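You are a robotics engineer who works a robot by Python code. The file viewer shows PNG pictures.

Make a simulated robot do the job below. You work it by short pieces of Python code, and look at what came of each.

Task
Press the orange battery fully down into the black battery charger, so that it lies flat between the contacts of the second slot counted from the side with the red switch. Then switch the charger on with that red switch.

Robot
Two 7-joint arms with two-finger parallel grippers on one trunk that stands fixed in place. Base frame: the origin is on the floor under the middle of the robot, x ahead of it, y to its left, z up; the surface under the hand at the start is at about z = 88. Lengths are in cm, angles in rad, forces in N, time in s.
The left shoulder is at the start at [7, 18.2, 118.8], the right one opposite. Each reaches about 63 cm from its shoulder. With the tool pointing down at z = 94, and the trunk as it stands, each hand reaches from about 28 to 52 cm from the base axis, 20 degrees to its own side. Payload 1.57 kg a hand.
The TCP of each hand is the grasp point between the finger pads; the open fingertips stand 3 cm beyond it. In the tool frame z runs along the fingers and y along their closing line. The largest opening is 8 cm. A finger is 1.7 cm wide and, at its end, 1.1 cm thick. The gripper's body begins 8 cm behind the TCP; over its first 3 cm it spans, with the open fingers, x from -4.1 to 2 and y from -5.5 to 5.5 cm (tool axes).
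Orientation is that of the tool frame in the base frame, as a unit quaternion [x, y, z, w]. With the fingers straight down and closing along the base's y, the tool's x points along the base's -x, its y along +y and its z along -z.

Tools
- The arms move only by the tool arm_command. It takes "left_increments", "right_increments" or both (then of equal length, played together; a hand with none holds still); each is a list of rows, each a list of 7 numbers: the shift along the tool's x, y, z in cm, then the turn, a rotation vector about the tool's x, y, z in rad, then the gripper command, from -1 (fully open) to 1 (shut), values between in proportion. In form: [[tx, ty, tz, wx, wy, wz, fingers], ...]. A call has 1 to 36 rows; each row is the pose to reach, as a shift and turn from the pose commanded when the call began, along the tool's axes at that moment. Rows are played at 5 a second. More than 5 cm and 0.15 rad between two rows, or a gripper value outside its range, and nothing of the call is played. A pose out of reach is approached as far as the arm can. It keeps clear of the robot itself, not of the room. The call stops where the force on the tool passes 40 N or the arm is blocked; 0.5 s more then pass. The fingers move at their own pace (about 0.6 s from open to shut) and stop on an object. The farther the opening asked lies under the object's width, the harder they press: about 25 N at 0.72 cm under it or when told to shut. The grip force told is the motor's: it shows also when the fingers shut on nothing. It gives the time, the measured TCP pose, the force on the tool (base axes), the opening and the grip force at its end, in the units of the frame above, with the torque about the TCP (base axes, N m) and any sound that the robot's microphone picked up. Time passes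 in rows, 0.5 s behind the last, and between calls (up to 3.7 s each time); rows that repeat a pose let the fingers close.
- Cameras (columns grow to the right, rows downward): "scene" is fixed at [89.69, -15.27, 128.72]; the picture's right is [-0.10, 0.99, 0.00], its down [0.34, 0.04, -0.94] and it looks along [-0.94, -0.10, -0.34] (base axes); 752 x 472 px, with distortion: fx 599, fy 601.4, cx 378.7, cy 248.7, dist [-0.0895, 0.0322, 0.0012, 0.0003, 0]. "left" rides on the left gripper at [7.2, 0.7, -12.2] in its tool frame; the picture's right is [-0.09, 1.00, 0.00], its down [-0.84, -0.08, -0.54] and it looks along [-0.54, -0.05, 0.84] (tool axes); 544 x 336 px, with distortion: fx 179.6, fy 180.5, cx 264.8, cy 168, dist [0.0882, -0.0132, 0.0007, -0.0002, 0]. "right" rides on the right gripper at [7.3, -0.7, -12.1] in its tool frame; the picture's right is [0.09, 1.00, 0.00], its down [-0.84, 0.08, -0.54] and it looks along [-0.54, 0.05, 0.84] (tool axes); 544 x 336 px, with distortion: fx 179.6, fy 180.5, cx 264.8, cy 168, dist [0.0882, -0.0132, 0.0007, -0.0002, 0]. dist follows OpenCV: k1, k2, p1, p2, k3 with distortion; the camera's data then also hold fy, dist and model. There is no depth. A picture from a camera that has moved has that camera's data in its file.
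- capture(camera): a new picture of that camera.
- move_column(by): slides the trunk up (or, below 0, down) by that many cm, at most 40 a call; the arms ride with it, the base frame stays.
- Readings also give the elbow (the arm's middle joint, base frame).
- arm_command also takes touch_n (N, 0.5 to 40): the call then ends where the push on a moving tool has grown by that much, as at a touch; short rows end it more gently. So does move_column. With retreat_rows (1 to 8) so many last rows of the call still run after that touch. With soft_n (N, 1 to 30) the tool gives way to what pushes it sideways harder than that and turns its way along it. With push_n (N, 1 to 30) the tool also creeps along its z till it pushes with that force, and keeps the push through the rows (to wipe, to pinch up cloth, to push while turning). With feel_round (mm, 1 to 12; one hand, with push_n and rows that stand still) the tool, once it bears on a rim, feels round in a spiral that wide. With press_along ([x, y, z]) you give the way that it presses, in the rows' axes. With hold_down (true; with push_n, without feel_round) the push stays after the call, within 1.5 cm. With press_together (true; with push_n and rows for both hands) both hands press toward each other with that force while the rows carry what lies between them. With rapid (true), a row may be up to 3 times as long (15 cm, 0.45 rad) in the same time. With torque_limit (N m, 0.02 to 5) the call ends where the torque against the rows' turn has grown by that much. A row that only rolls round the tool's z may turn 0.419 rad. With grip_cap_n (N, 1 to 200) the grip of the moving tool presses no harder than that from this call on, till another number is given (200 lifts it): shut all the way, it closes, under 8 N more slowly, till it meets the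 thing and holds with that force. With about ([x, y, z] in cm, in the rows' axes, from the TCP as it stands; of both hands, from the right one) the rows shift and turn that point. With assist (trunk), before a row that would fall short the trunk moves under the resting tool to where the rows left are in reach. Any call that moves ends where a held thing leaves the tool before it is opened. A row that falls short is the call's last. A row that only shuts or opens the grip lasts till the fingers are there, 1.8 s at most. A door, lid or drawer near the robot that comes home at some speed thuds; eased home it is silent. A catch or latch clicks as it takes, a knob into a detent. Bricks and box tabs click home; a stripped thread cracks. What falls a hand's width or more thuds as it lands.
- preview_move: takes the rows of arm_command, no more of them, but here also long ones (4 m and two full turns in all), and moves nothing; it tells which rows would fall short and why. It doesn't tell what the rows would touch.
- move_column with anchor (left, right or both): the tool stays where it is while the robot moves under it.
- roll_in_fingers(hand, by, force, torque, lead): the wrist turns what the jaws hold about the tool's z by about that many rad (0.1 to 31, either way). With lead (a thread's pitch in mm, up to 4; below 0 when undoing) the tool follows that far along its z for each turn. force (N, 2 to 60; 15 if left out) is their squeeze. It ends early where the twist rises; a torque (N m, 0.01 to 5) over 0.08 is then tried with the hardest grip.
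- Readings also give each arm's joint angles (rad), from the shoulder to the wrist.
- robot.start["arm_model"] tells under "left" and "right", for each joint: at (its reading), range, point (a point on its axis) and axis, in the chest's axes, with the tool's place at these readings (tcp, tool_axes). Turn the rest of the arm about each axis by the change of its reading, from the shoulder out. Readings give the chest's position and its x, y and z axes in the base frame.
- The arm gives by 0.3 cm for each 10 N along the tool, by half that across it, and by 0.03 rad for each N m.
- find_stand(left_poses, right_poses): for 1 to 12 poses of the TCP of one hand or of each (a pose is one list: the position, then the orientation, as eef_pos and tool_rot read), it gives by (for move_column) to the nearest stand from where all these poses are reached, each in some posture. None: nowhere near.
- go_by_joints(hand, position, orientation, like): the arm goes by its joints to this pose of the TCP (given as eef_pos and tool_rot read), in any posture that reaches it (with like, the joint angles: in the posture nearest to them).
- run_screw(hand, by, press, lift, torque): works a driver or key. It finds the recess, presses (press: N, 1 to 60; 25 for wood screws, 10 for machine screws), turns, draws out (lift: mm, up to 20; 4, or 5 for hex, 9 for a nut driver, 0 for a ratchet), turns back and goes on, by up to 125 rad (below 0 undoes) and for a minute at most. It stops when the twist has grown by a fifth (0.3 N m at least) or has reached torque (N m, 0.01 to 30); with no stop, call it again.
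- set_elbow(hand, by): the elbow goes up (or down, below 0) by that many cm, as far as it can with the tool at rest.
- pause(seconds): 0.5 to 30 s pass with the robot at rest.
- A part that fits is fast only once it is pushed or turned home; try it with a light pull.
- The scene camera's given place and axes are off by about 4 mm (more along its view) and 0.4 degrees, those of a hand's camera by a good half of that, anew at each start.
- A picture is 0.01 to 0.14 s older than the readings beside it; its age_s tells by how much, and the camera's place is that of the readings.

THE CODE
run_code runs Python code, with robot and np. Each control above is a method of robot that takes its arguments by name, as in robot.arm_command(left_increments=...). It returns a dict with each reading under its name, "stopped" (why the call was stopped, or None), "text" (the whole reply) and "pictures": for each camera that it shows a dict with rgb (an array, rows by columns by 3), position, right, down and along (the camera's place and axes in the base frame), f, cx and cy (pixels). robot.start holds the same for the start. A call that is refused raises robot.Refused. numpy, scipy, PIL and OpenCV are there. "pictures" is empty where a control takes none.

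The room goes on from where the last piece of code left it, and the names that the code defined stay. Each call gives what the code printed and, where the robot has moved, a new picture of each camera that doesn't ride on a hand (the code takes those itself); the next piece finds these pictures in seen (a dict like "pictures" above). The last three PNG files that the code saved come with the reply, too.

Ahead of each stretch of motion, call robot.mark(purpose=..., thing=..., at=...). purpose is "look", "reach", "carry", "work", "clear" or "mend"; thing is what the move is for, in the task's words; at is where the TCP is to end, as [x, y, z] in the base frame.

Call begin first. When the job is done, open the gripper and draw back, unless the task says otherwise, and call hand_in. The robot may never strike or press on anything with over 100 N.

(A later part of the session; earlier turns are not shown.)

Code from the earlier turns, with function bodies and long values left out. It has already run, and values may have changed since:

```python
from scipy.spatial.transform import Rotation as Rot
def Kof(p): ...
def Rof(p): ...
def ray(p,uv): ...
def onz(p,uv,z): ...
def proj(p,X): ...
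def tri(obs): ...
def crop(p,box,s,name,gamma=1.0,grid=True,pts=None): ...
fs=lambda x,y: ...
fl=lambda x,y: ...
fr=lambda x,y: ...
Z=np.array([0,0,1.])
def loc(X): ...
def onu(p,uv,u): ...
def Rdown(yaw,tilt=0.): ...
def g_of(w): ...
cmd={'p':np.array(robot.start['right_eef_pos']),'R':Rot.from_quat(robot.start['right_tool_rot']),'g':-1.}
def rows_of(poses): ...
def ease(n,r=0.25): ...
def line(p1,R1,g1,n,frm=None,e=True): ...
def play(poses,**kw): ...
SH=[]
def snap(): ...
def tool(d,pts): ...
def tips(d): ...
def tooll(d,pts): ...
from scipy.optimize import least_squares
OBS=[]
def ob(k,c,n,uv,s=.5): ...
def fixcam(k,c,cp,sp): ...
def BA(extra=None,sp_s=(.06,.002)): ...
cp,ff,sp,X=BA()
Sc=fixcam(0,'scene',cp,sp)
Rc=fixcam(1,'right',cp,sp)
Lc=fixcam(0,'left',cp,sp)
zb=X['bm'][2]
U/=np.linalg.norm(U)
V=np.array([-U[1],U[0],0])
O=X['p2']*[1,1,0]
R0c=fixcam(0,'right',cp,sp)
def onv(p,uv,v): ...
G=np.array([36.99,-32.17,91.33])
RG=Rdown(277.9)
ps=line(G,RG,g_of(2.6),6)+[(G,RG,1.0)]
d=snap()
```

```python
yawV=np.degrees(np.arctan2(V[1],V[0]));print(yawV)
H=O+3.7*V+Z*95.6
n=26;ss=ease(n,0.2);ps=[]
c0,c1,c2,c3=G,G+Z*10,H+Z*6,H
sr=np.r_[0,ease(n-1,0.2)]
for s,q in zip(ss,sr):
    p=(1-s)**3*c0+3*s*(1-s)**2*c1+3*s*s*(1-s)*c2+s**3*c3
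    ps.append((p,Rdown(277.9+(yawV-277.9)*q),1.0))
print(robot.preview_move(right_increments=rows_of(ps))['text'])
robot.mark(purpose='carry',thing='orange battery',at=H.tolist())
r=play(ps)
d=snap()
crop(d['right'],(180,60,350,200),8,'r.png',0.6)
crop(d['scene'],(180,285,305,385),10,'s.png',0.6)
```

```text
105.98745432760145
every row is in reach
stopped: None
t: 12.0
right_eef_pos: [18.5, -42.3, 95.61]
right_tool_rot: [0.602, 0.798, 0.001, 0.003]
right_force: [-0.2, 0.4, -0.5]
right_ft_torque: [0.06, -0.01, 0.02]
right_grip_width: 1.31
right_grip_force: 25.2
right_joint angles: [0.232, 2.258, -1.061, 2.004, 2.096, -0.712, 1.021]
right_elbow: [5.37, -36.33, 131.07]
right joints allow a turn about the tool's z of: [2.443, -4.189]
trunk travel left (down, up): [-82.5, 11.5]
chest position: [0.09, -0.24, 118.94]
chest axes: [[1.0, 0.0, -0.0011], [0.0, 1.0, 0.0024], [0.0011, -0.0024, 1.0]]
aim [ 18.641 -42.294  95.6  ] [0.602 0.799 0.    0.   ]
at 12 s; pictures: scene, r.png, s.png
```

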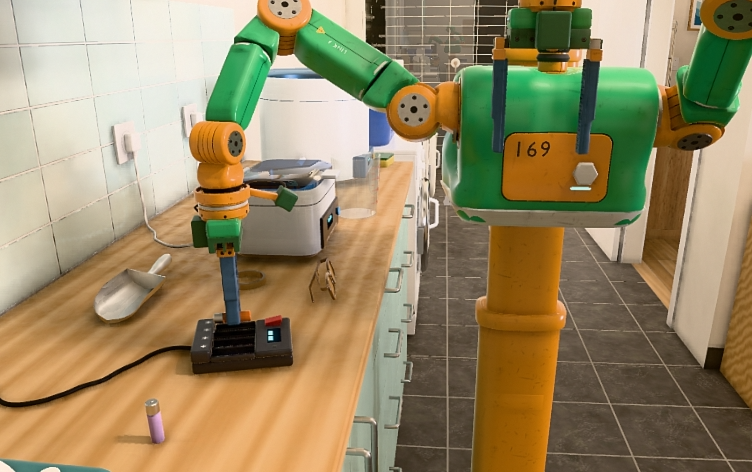

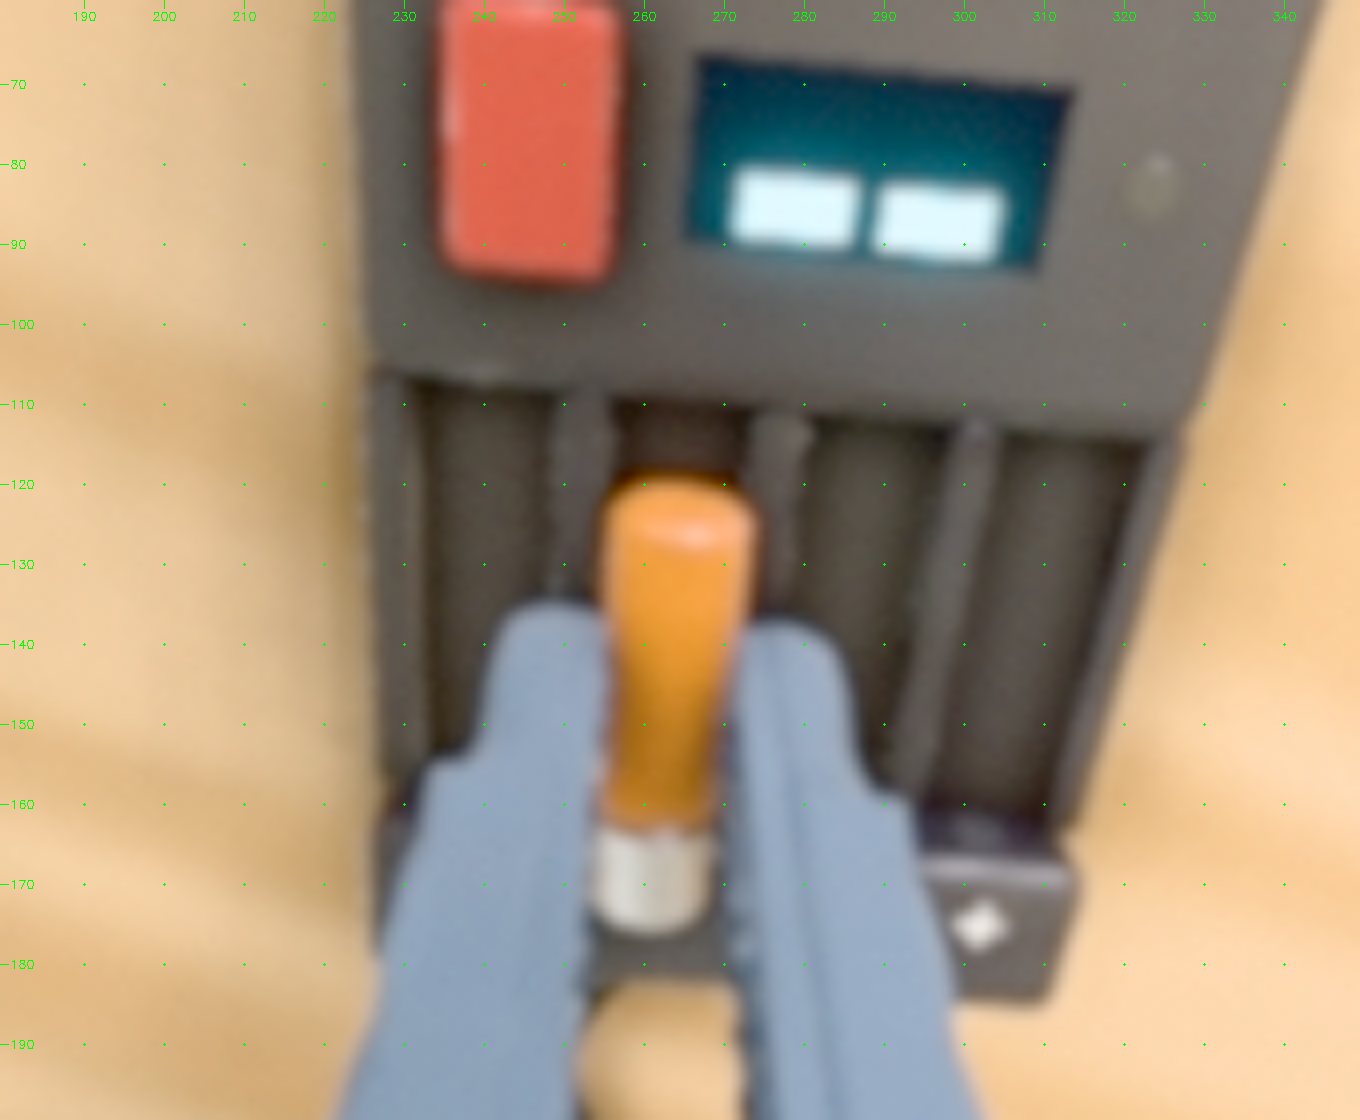

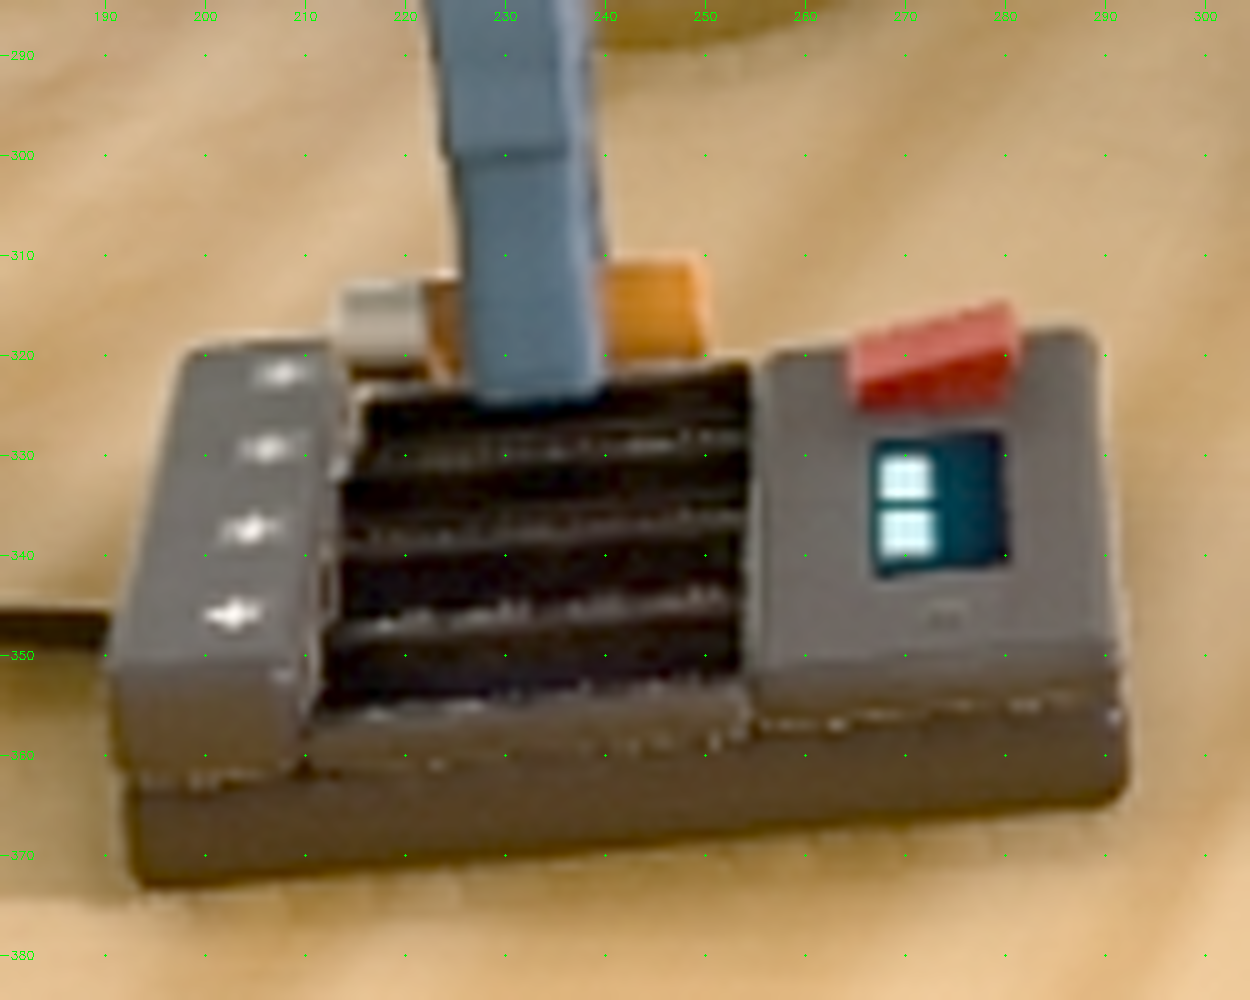

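```python
k=len(SH)-1;print(k)
for n,uv in [('p4',(302,175.2)),('scr1',(265,89.7)),('scr2',(266.3,66.3)),('scr3',(313.8,70.7)),('scr4',(309.2,93.5)),('led',(323.7,82.7)),('d1',(278.9,85.6)),('d2',(296.8,87.2))]: ob(k,'right',n,uv,.4)
ob(k,'scene',('F','right',0,1,1.0),(232.7,325))
ob(2,'scene',('F','right',0,-1,1.0),(269.5,442.6))
cp,ff,sp,X=BA()
U=X['p4']-X['p1'];U[2]=0;U/=np.linalg.norm(U);V=np.array([-U[1],U[0],0]);O=X['p2']*[1,1,0];print(np.degrees(np.arctan2(V[1],V[0])))
Sc=fixcam(0,'scene',cp,sp);R3=fixcam(k,'right',cp,sp);Rc=fixcam(1,'right',cp,sp)
for n,uv,z in [('slot2 L',(256,112),90.5),('slot2 R',(273.3,113),90.5),('slot3 L',(280,120),90.5),('slot3 R',(297.5,120),90.5),('div',(301,116),90.5),('div',(293.7,155),90.5),('edge',(264.5,109.5),90.6),('edge',(289,111.5),90.6),('edge',(313,113.7),90.6),('+edge',(303,167),91.35),
  ('bat- top',(264.3,126.5),93.72),('bat- side L',(255,122.5),93.0),('bat- side R',(274,124),93.0),('bat+ top',(260.6,176),93.72),('bat+ L',(253.7,168),93),('bat+ R',(268.3,169),93)]:
    print(n,loc(onz(R3,uv,z)))
print('tips',loc(tool(d,[0,0,2.6])))
for n,uv in [('bat-',(249.8,315)),('bat+ shoulder',(213.2,317.3)),('nub',(211.2,317.3))]: print(n,loc(onu(Sc,uv,-.1)))
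for n,uv,z in [('wall',(254.6,333),90.6),('contact',(214.5,331),91.2)]: print(n,loc(onz(Sc,uv,z)))
for n,uv,z in [('plus wall',(480,24),90.5),('contact edge',(495,24.3),90.9),('minus wall bottom',(445,103.3),89.8),('div end',(459,104.5),90.5)]: print(n,loc(onz(Rc,uv,z)))
r2=SH[2]['r'];Q=Rot.from_quat(r2['right_tool_rot'])
for uv in [(251.3,430.7),(295,429.8),(297.7,429.8)]: print(Q.inv().apply(onz(Sc,uv,X['bm'][2])-r2['right_eef_pos']))
crop(d['left'],(10,35,140,130),10,'l.png',0.55)
```

```text
3
1 right bm [0.342 1.609]
0 scene bm [-1.467  0.559]
1 scene ('F', 'right', 0, -1, 1.0) [ 0.935 -0.15 ]
cost 41.24624389280033 220
{'scene': array([ 0.254,  0.066,  0.45 , -0.005, -0.   , -0.008]), 'left': array([-0.311, -0.115,  0.219, -0.   ,  0.002,  0.001]), 'right': array([ 0.179, -0.049, -0.014, -0.001, -0.005, -0.   ])} [-0.004  0.085 -0.026]
{(0, 'left'): array([ 0.012,  0.039,  0.02 ,  0.   , -0.   ,  0.001]), (0, 'right'): array([-0.002, -0.018, -0.037,  0.   ,  0.   , -0.001]), (1, 'right'): array([ 0.039, -0.012, -0.008,  0.   , -0.   ,  0.001]), (2, 'right'): array([-0.048, -0.026,  0.072, -0.   ,  0.   , -0.   ]), (3, 'right'): array([ 0.003,  0.011, -0.044, -0.   ,  0.   , -0.   ])}
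bm [ 37.298 -34.627  88.638] [20.047  5.932 88.638] [0.066 0.054 0.106]
bp [ 36.542 -29.487  88.639] [20.737 11.081 88.639] [0.111 0.069 0.106]
d1 [ 18.191 -37.4    90.641] [ 0.915  8.528 90.641] [0.051 0.046 0.097]
d2 [ 19.746 -36.947  90.64 ] [ 2.535  8.536 90.64 ] [0.049 0.044 0.097]
led [ 21.702 -35.871  90.639] [ 4.712  9.031 90.639] [0.05  0.044 0.103]
p1 [ 17.449 -46.526  91.412] [-2.312 -0.04  91.412] [0.06  0.06  0.097]
p2 [ 19.686 -45.883  91.413] [ 0.016 -0.038 91.413] [0.055 0.054 0.097]
p3 [ 21.924 -45.239  91.412] [ 2.345 -0.035 91.412] [0.052 0.05  0.097]
p4 [ 24.162 -44.593  91.412] [ 4.674 -0.03  91.412] [0.053 0.049 0.097]
scr1 [ 17.237 -38.109  90.64 ] [-0.197  8.11  90.64 ] [0.055 0.049 0.097]
scr2 [ 16.738 -36.495  90.639] [-0.232  9.799 90.639] [0.055 0.048 0.097]
scr3 [ 20.474 -35.398  90.639] [ 3.662  9.825 90.639] [0.051 0.044 0.097]
scr4 [ 20.97  -37.032  90.64 ] [ 3.688  8.117 90.64 ] [0.051 0.046 0.097]
106.06887346107996
slot2 L [-0.86   6.148 90.5  ]
slot2 R [ 0.768  6.202 90.5  ]
slot3 L [ 1.49   5.603 90.5  ]
slot3 R [ 3.167  5.743 90.5  ]
div [ 3.422  6.145 90.5  ]
div [ 3.502  1.946 90.5  ]
edge [-0.09   6.473 90.6  ]
edge [ 2.2    6.491 90.6  ]
edge [ 4.469  6.471 90.6  ]
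+edge [ 4.55   1.041 91.35 ]
bat- top [-0.089  6.005 93.72 ]
bat- side L [-0.858  6.011 93.   ]
bat- side R [ 0.726  6.026 93.   ]
bat+ top [-0.001  1.162 93.72 ]
bat+ L [-0.708  1.535 93.   ]
bat+ R [ 0.713  1.541 93.   ]
tips [-0.134  3.762 93.01 ]
bat- [-0.1    6.005 92.977]
bat+ shoulder [-0.1    1.114 93.073]
nub [-0.1    0.85  93.097]
wall [ 0.685  6.472 90.6  ]
contact [ 0.272  1.123 91.2  ]
plus wall [ 5.124  0.895 90.5  ]
contact edge [ 4.504  1.001 90.9  ]
minus wall bottom [ 4.065  6.377 89.8  ]
div end [ 3.526  6.359 90.5  ]
[2.236 0.171 2.645]
[-2.501  0.186  2.639]
[-2.794  0.176  2.639]
at 12 s; pictures: l.png
```

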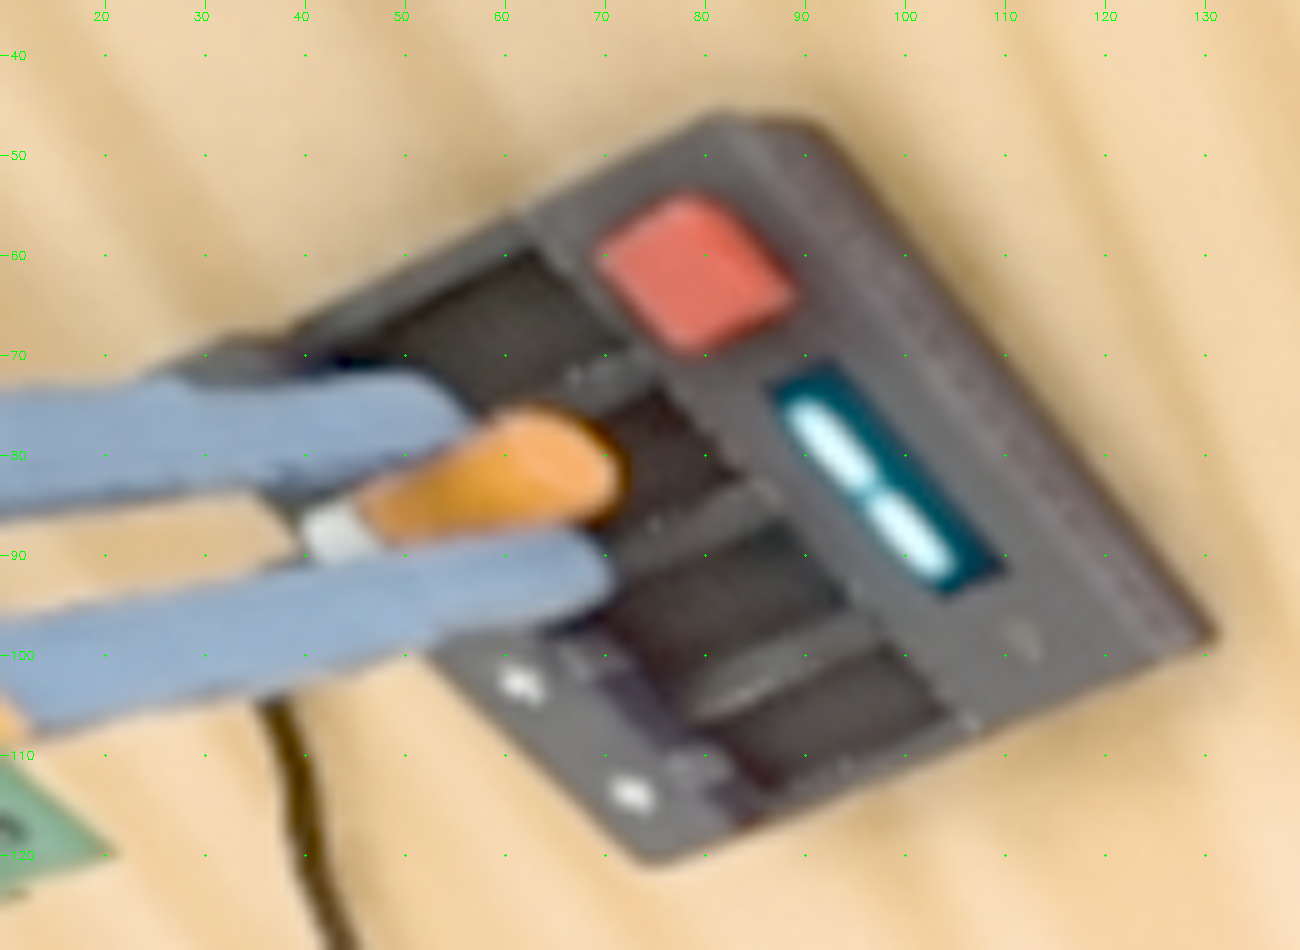

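```python
RP=cmd['R'];p0=cmd['p'].copy()
T=p0+0.3*V+0.02*U;T[2]=93.1
ps=[]
for f,z in [(.5,95.3),(.9,94.95),(1,94.6),(1,94.35),(1,94.1),(1,93.9),(1,93.7),(1,93.55),(1,93.4),(1,93.25),(1,93.1)]:
    p=p0+(T-p0)*f;p[2]=z;ps.append((p,RP,1.0))
robot.mark(purpose='carry',thing='orange battery',at=T.tolist())
r=play(ps,touch_n=4)
d=snap()
crop(d['right'],(200,90,340,200),9,'r.png',0.6)
crop(d['scene'],(180,295,305,385),10,'s.png',0.6)
crop(d['left'],(10,35,140,130),10,'l.png',0.55)
```

```text
stopped: stopped in row 11 (right hand): the force on the tool changed by as much as was asked; the commanded pose now lies on the row's line, as far along as the tool got
t: 14.8
right_eef_pos: [18.47, -42.07, 93.47]
right_tool_rot: [0.602, 0.799, 0.001, 0.003]
right_force: [0.0, -1.2, 1.8]
right_ft_torque: [-0.05, -0.01, 0.0]
right_grip_width: 1.31
right_grip_force: 24.7
right_joint angles: [0.171, 2.196, -1.065, 2.002, 2.023, -0.635, 1.086]
right_elbow: [6.43, -37.32, 130.1]
right joints allow a turn about the tool's z of: [2.443, -4.189]
trunk travel left (down, up): [-82.6, 11.4]
chest position: [0.06, -0.2, 118.93]
chest axes: [[1.0, 0.0, -0.0008], [0.0, 1.0, 0.002], [0.0008, -0.002, 1.0]]
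stopped in row 11 (right hand): the force on the tool changed by as much as was asked; the commanded pose now lies on the row's line, as far along as the tool got
aim [ 18.577 -42.     93.1  ] [0.602 0.799 0.    0.   ]
at 15 s; pictures: scene, r.png, s.png, l.png
```

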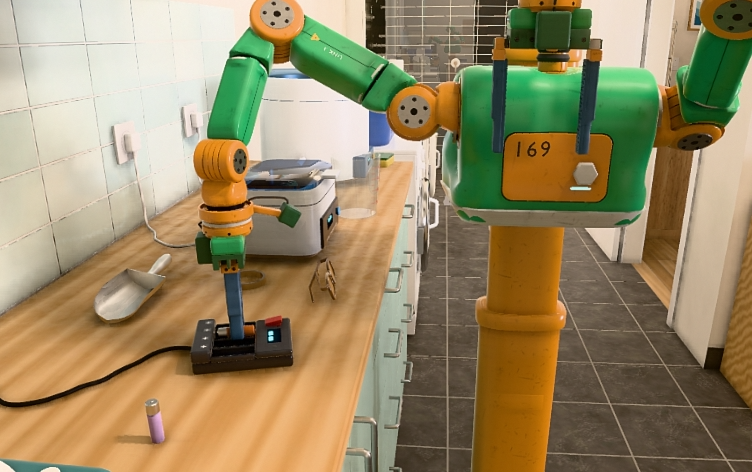

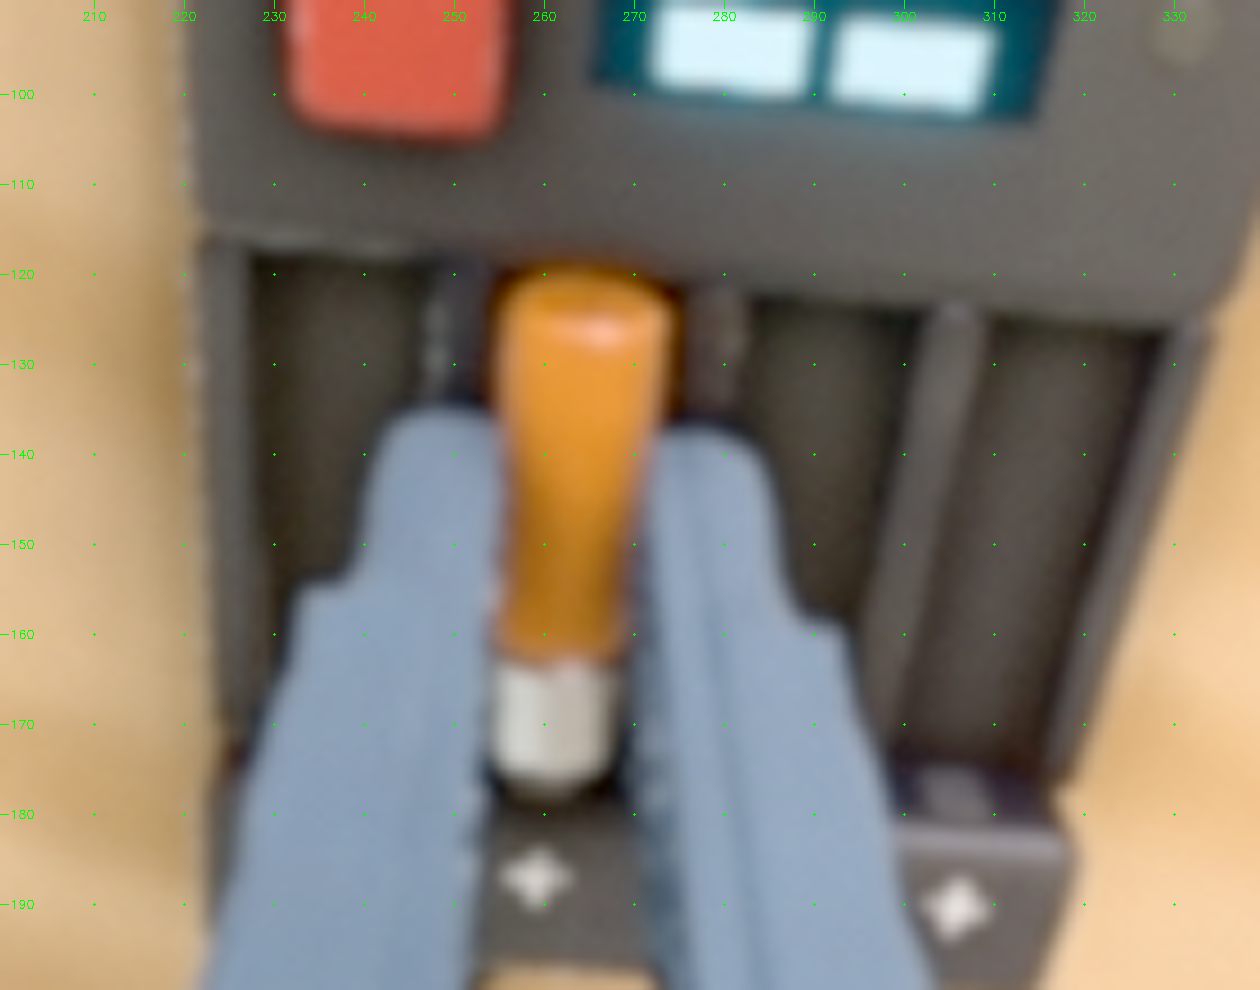

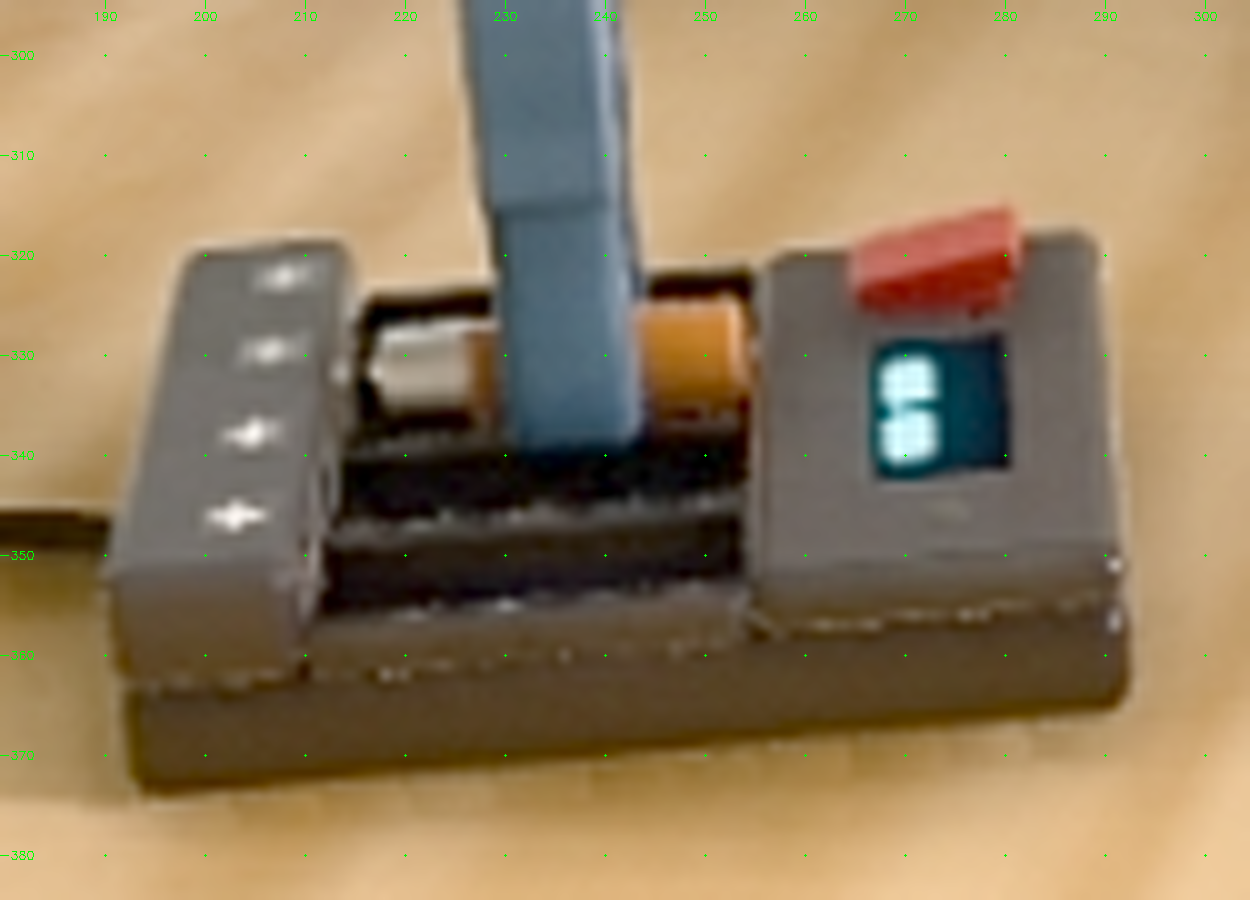

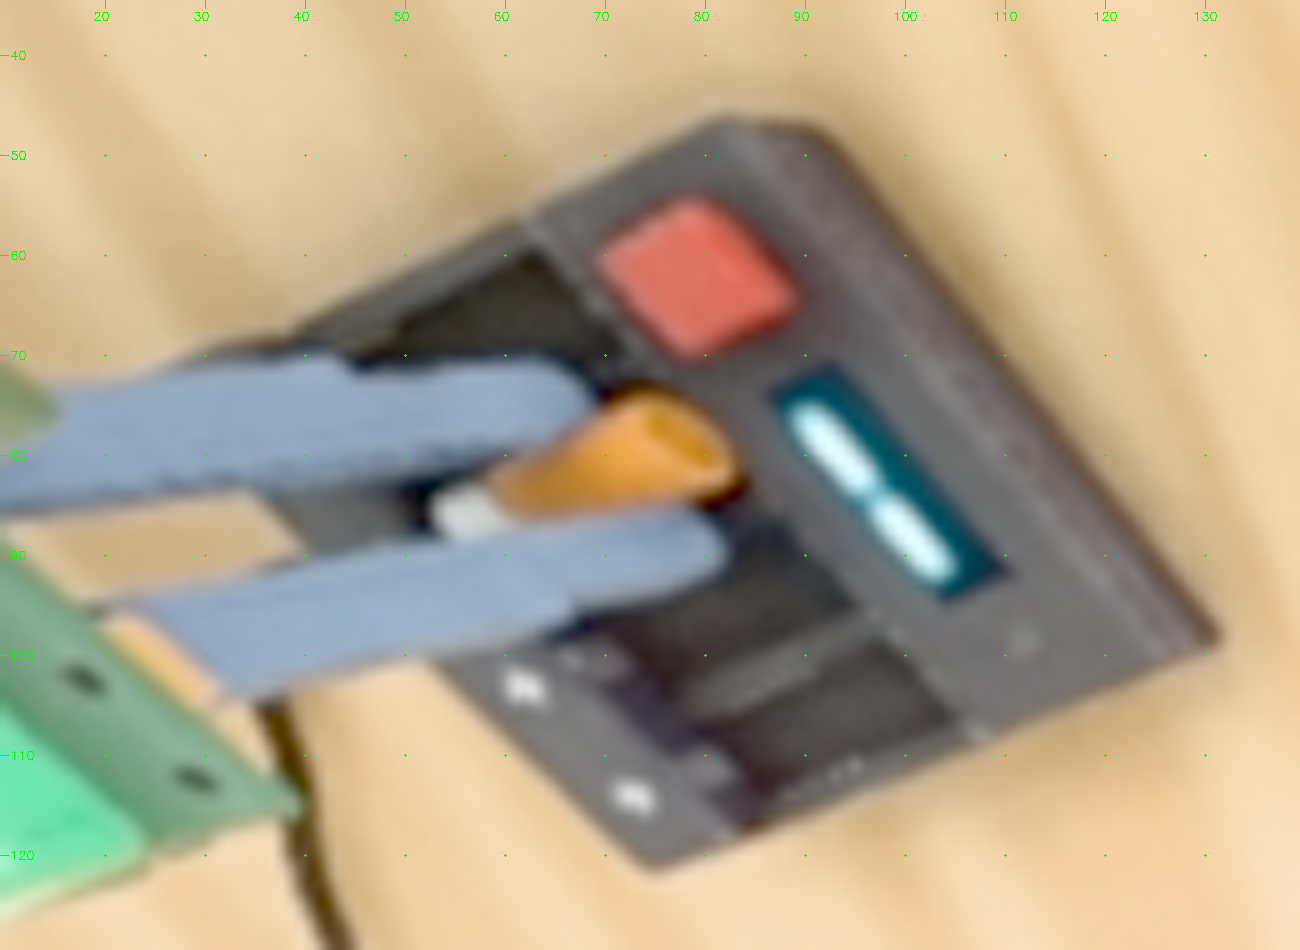

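```python
cmd['p']=np.array([T[0],T[1],93.45]);cmd['R']=RP
def at(z,dv=0): return np.array([T[0],T[1],z])+dv*V
ps=[(at(93.5),RP,g_of(2.1)),(at(93.55),RP,g_of(2.1)),(at(93.6),RP,g_of(2.1)),(at(93.95),RP,g_of(2.1)),(at(94.5,-.1),RP,g_of(2.1)),(at(95.0,-.2),RP,g_of(2.1)),(at(95.3,-.25),RP,g_of(2.1))]
robot.mark(purpose='reach',thing='orange battery',at=ps[-1][0].tolist())
r=play(ps)
d=snap()
crop(d['right'],(200,90,340,200),9,'r.png',0.6)
crop(d['scene'],(180,295,305,385),10,'s.png',0.6)
crop(d['left'],(10,35,140,130),10,'l.png',0.55)
```

```text
stopped: None
t: 16.9
right_eef_pos: [18.58, -42.34, 95.37]
right_tool_rot: [0.602, 0.799, 0.0, 0.002]
right_force: [0.4, -0.2, -0.8]
right_ft_torque: [-0.02, -0.01, -0.04]
right_grip_width: 2.09
right_grip_force: 0.1
right_joint angles: [0.227, 2.246, -1.056, 2.004, 2.08, -0.709, 1.037]
right_elbow: [5.62, -36.1, 130.8]
right joints allow a turn about the tool's z of: [2.443, -4.189]
trunk travel left (down, up): [-82.6, 11.4]
chest position: [0.11, -0.23, 118.94]
chest axes: [[1.0, 0.0, -0.0012], [0.0, 1.0, 0.0023], [0.0012, -0.0023, 1.0]]
aim [ 18.646 -42.24   95.3  ] [0.602 0.799 0.    0.   ]
at 17 s; pictures: scene, r.png, s.png, l.png
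```

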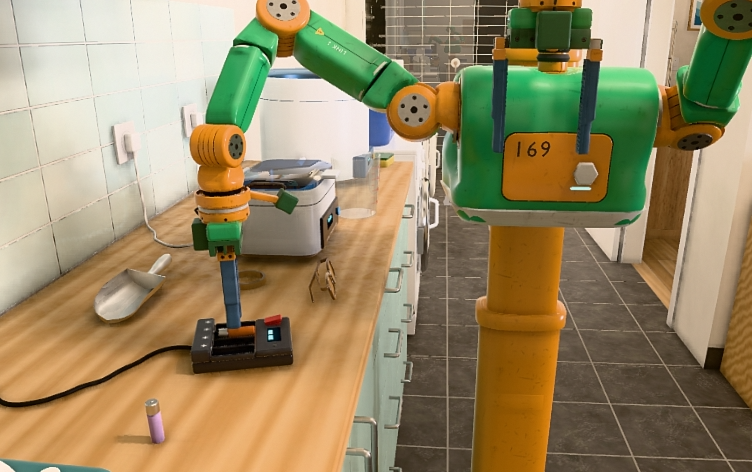

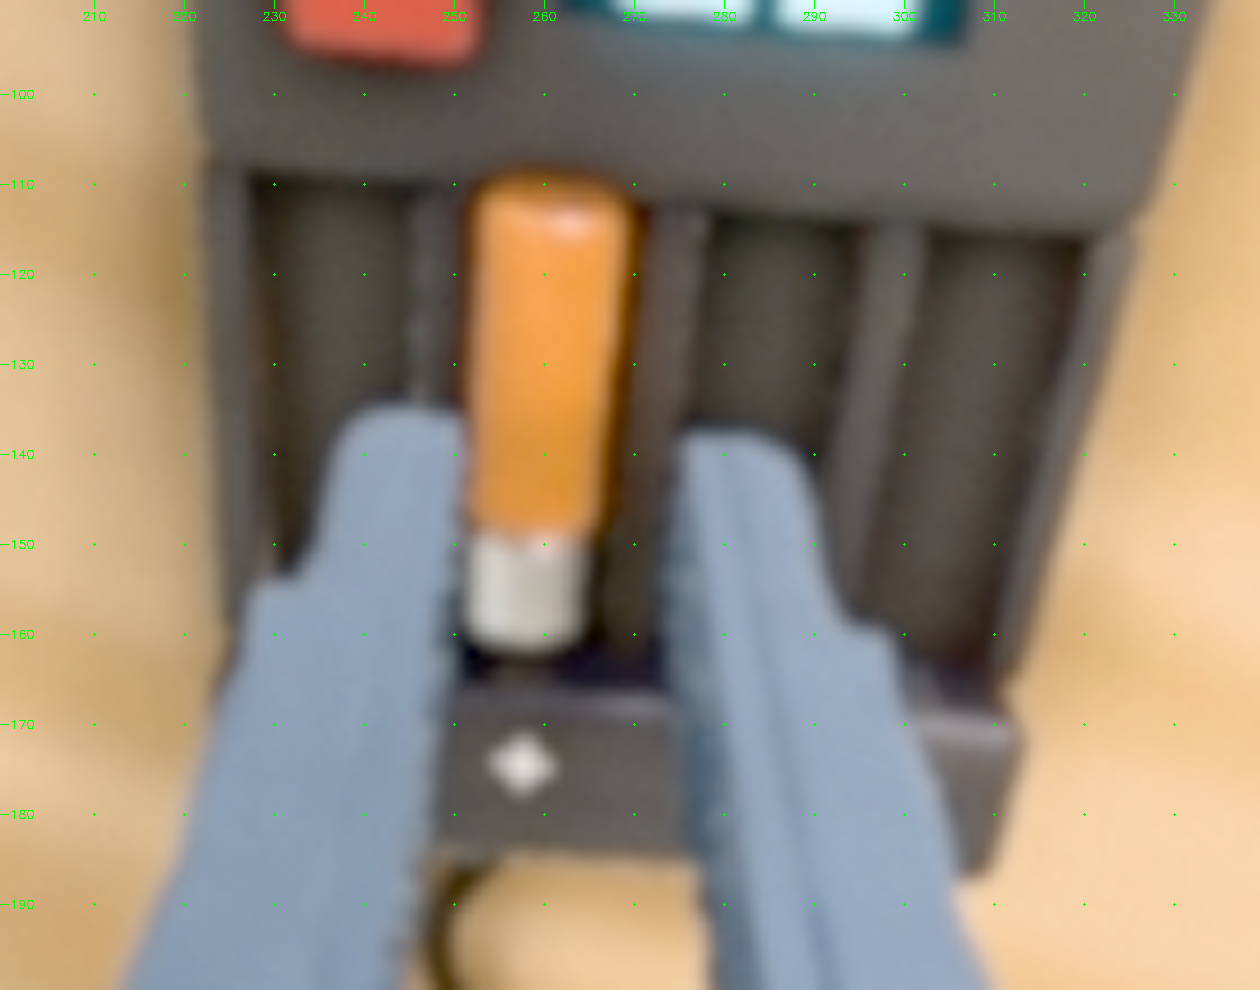

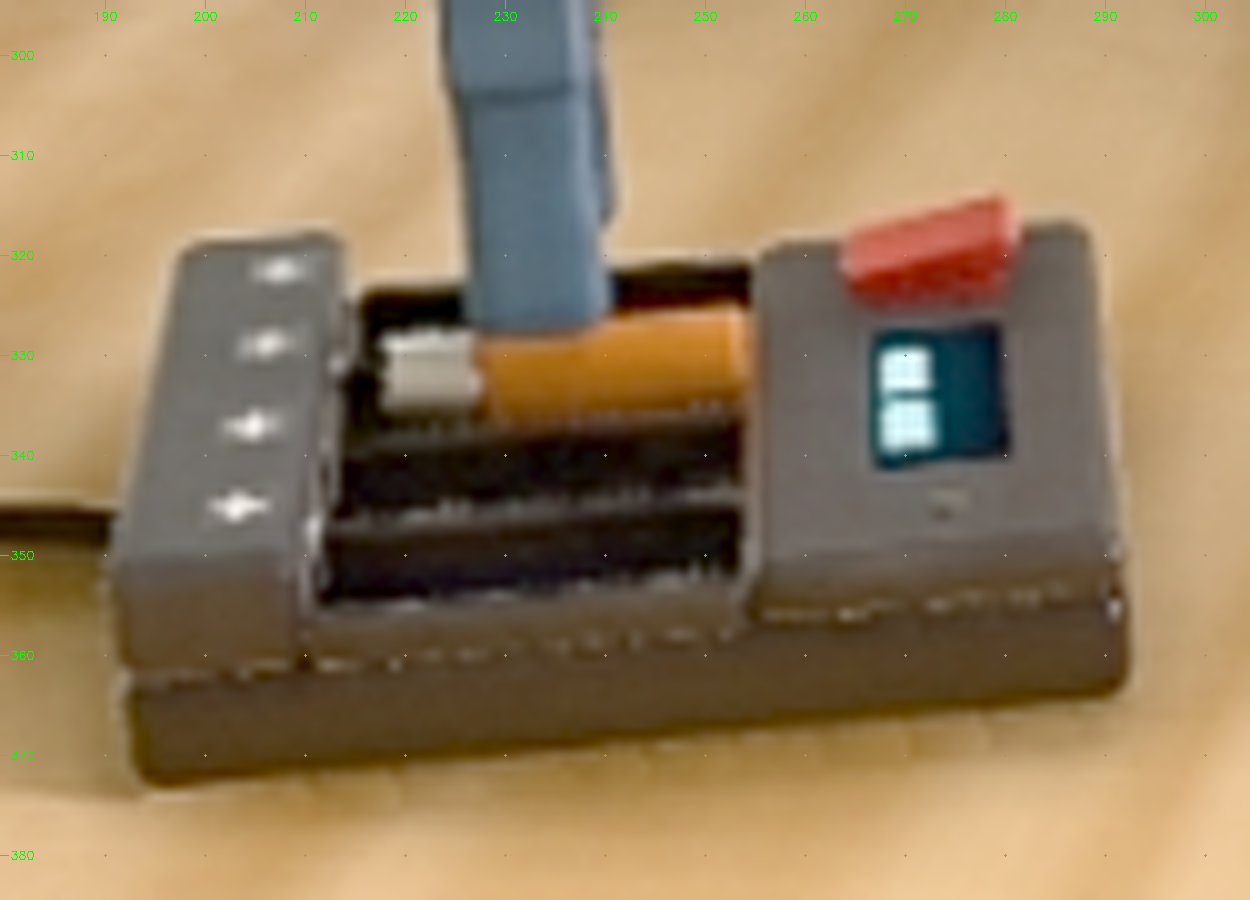

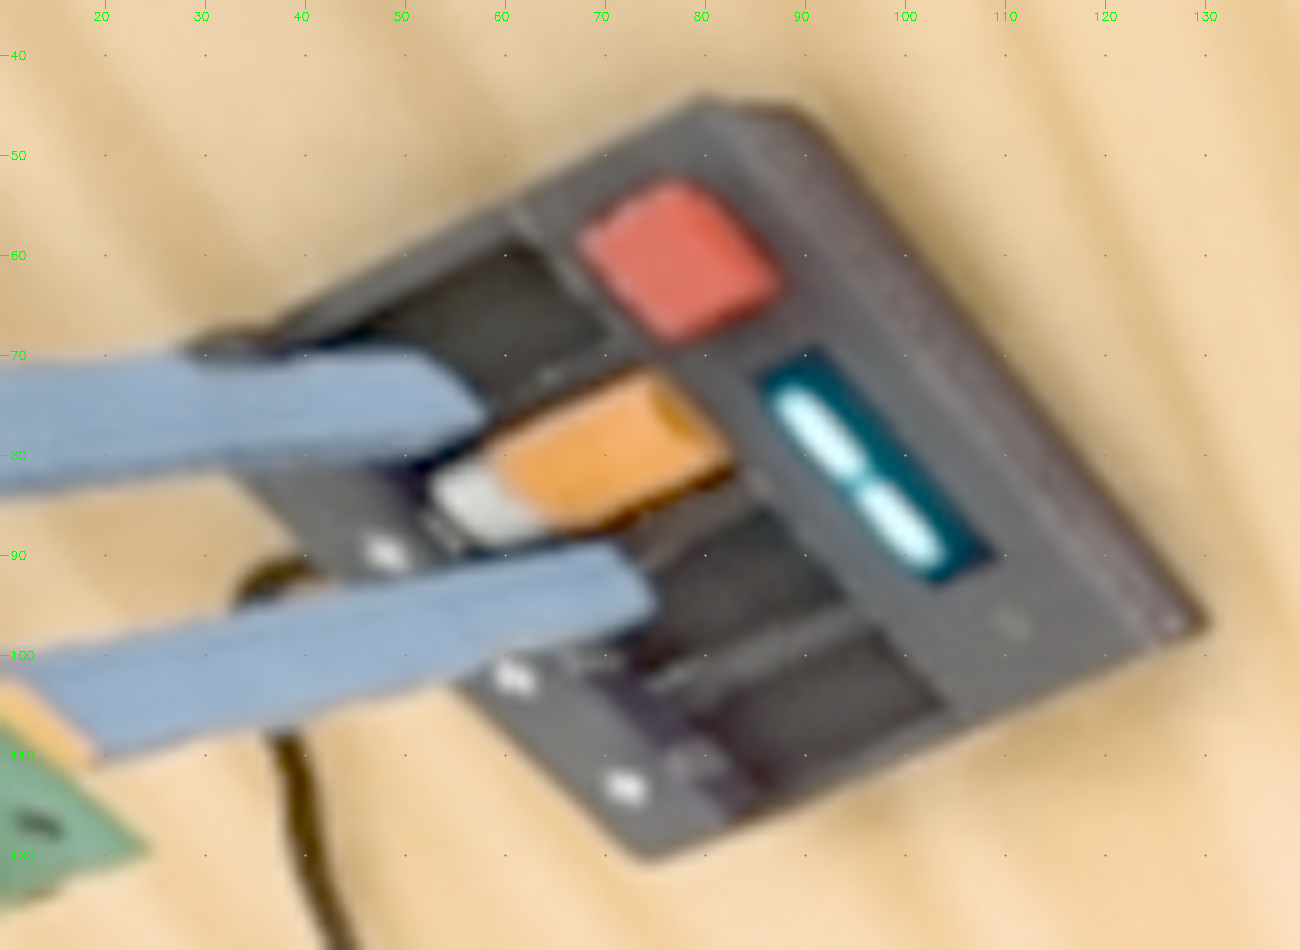

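```python
k=len(SH)-1
R5=fixcam(k,'right',cp,sp);L5=fixcam(k,'left',cp,sp)
print('p2',loc(onz(R5,(257.5,174.5),91.41)),loc(onz(Sc,(206.3,328.8),91.41)))
for n,s,rr in [('minus top',(253.6,326.3),(260.8,114.5)),('band top',(227,328.7),(258.5,149.3)),('plus top',(217.6,329.3),(257.7,162))]:
    Y,e=tri([(Sc,s),(R5,rr)]);print(n,loc(Y),e, loc(onz(R5,rr,91.3)))
# height from upper silhouette
for uv,u in [((250,324.8),-.35),((242,325.6),-.33),((221,327.5),-.22)]:
    Y=loc(onu(Sc,uv,u));o,dd=ray(Sc,uv);el=np.arctan2(-dd[2],abs(dd@U));print(Y,'axis z',Y[2]-.72/np.cos(el))
for uv,u in [((250,324.2),-.08),((221,326.6),-.05)]:
    Y=loc(onu(Sc,uv,u));o,dd=ray(Sc,uv);el=np.arctan2(-dd[2],abs(dd@U));print('held',Y,'axis z',Y[2]-.72/np.cos(el))
print(loc(tool(d,[0,0,3])),loc(cmd['p']))
```

```text
p2 [-0.09 -0.02 91.41] [-0.175  0.013 91.41 ]
minus top [-0.244  6.358 91.166] [array([-0.1, -0. ]), array([ 0. , -0.2])] [-0.247  6.385 91.3  ]
band top [-0.207  2.81  91.127] [array([0.4, 0.1]), array([-0.1,  0.5])] [-0.203  2.954 91.3  ]
plus top [-0.172  1.476 91.218] [array([-0.2, -0.1]), array([ 0.1, -0.4])] [-0.178  1.482 91.3  ]
[-0.35   5.897 91.383] axis z 90.58081478977611
[-0.33   4.81  91.372] axis z 90.57002161869501
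[-0.22   1.981 91.401] axis z 90.59927810923982
held [-0.08   5.92  91.605] axis z 90.80398280914889
held [-0.05   2.013 91.62 ] axis z 90.81813466916414
[-0.074  3.701 92.37 ] [ 0.01   3.788 95.3  ]
at 17 s; pictures: none, as the robot has not moved
```

```python
p0=cmd['p'].copy();Pp=p0-0.13*U+0.2*V
def atp(z,f=1): p=p0+(Pp-p0)*f;p[2]=z;return p
ps=[(atp(95.2,.3),RP,g_of(1.0)),(atp(95.0,.7),RP,1.),(atp(94.8),RP,1.)]+[(atp(z),RP,1.) for z in (94.6,94.45,94.3,94.2,94.1,94.0,93.9,93.8,93.7,93.6,93.5)]
robot.mark(purpose='work',thing='orange battery',at=atp(94.2).tolist())
r=play(ps,touch_n=14)
d=snap()
crop(d['right'],(200,90,340,200),9,'r.png',0.6)
crop(d['scene'],(180,295,305,385),10,'s.png',0.6)
crop(d['left'],(10,35,140,130),10,'l.png',0.55)
```

```text
stopped: stopped in row 14 (right hand): the force on the tool changed by as much as was asked; the commanded pose now lies on the row's line, as far along as the tool got
t: 20.2
right_eef_pos: [18.38, -42.07, 94.32]
right_tool_rot: [0.601, 0.799, 0.0, 0.001]
right_force: [0.2, -1.5, 2.3]
right_ft_torque: [0.0, -0.02, 0.0]
right_grip_width: 0.0
right_grip_force: 19.2
right_joint angles: [0.206, 2.218, -1.073, 2.005, 2.047, -0.668, 1.058]
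right_elbow: [5.78, -36.87, 130.39]
right joints allow a turn about the tool's z of: [2.443, -4.189]
trunk travel left (down, up): [-82.6, 11.4]
chest position: [0.1, -0.2, 118.92]
chest axes: [[1.0, 0.0, -0.0012], [0.0, 1.0, 0.002], [0.0012, -0.002, 1.0]]
stopped in row 14 (right hand): the force on the tool changed by as much as was asked; the commanded pose now lies on the row's line, as far along as the tool got
aim [ 18.466 -42.084  93.5  ] [0.602 0.799 0.    0.   ]
at 20 s; pictures: scene, r.png, s.png, l.png
```

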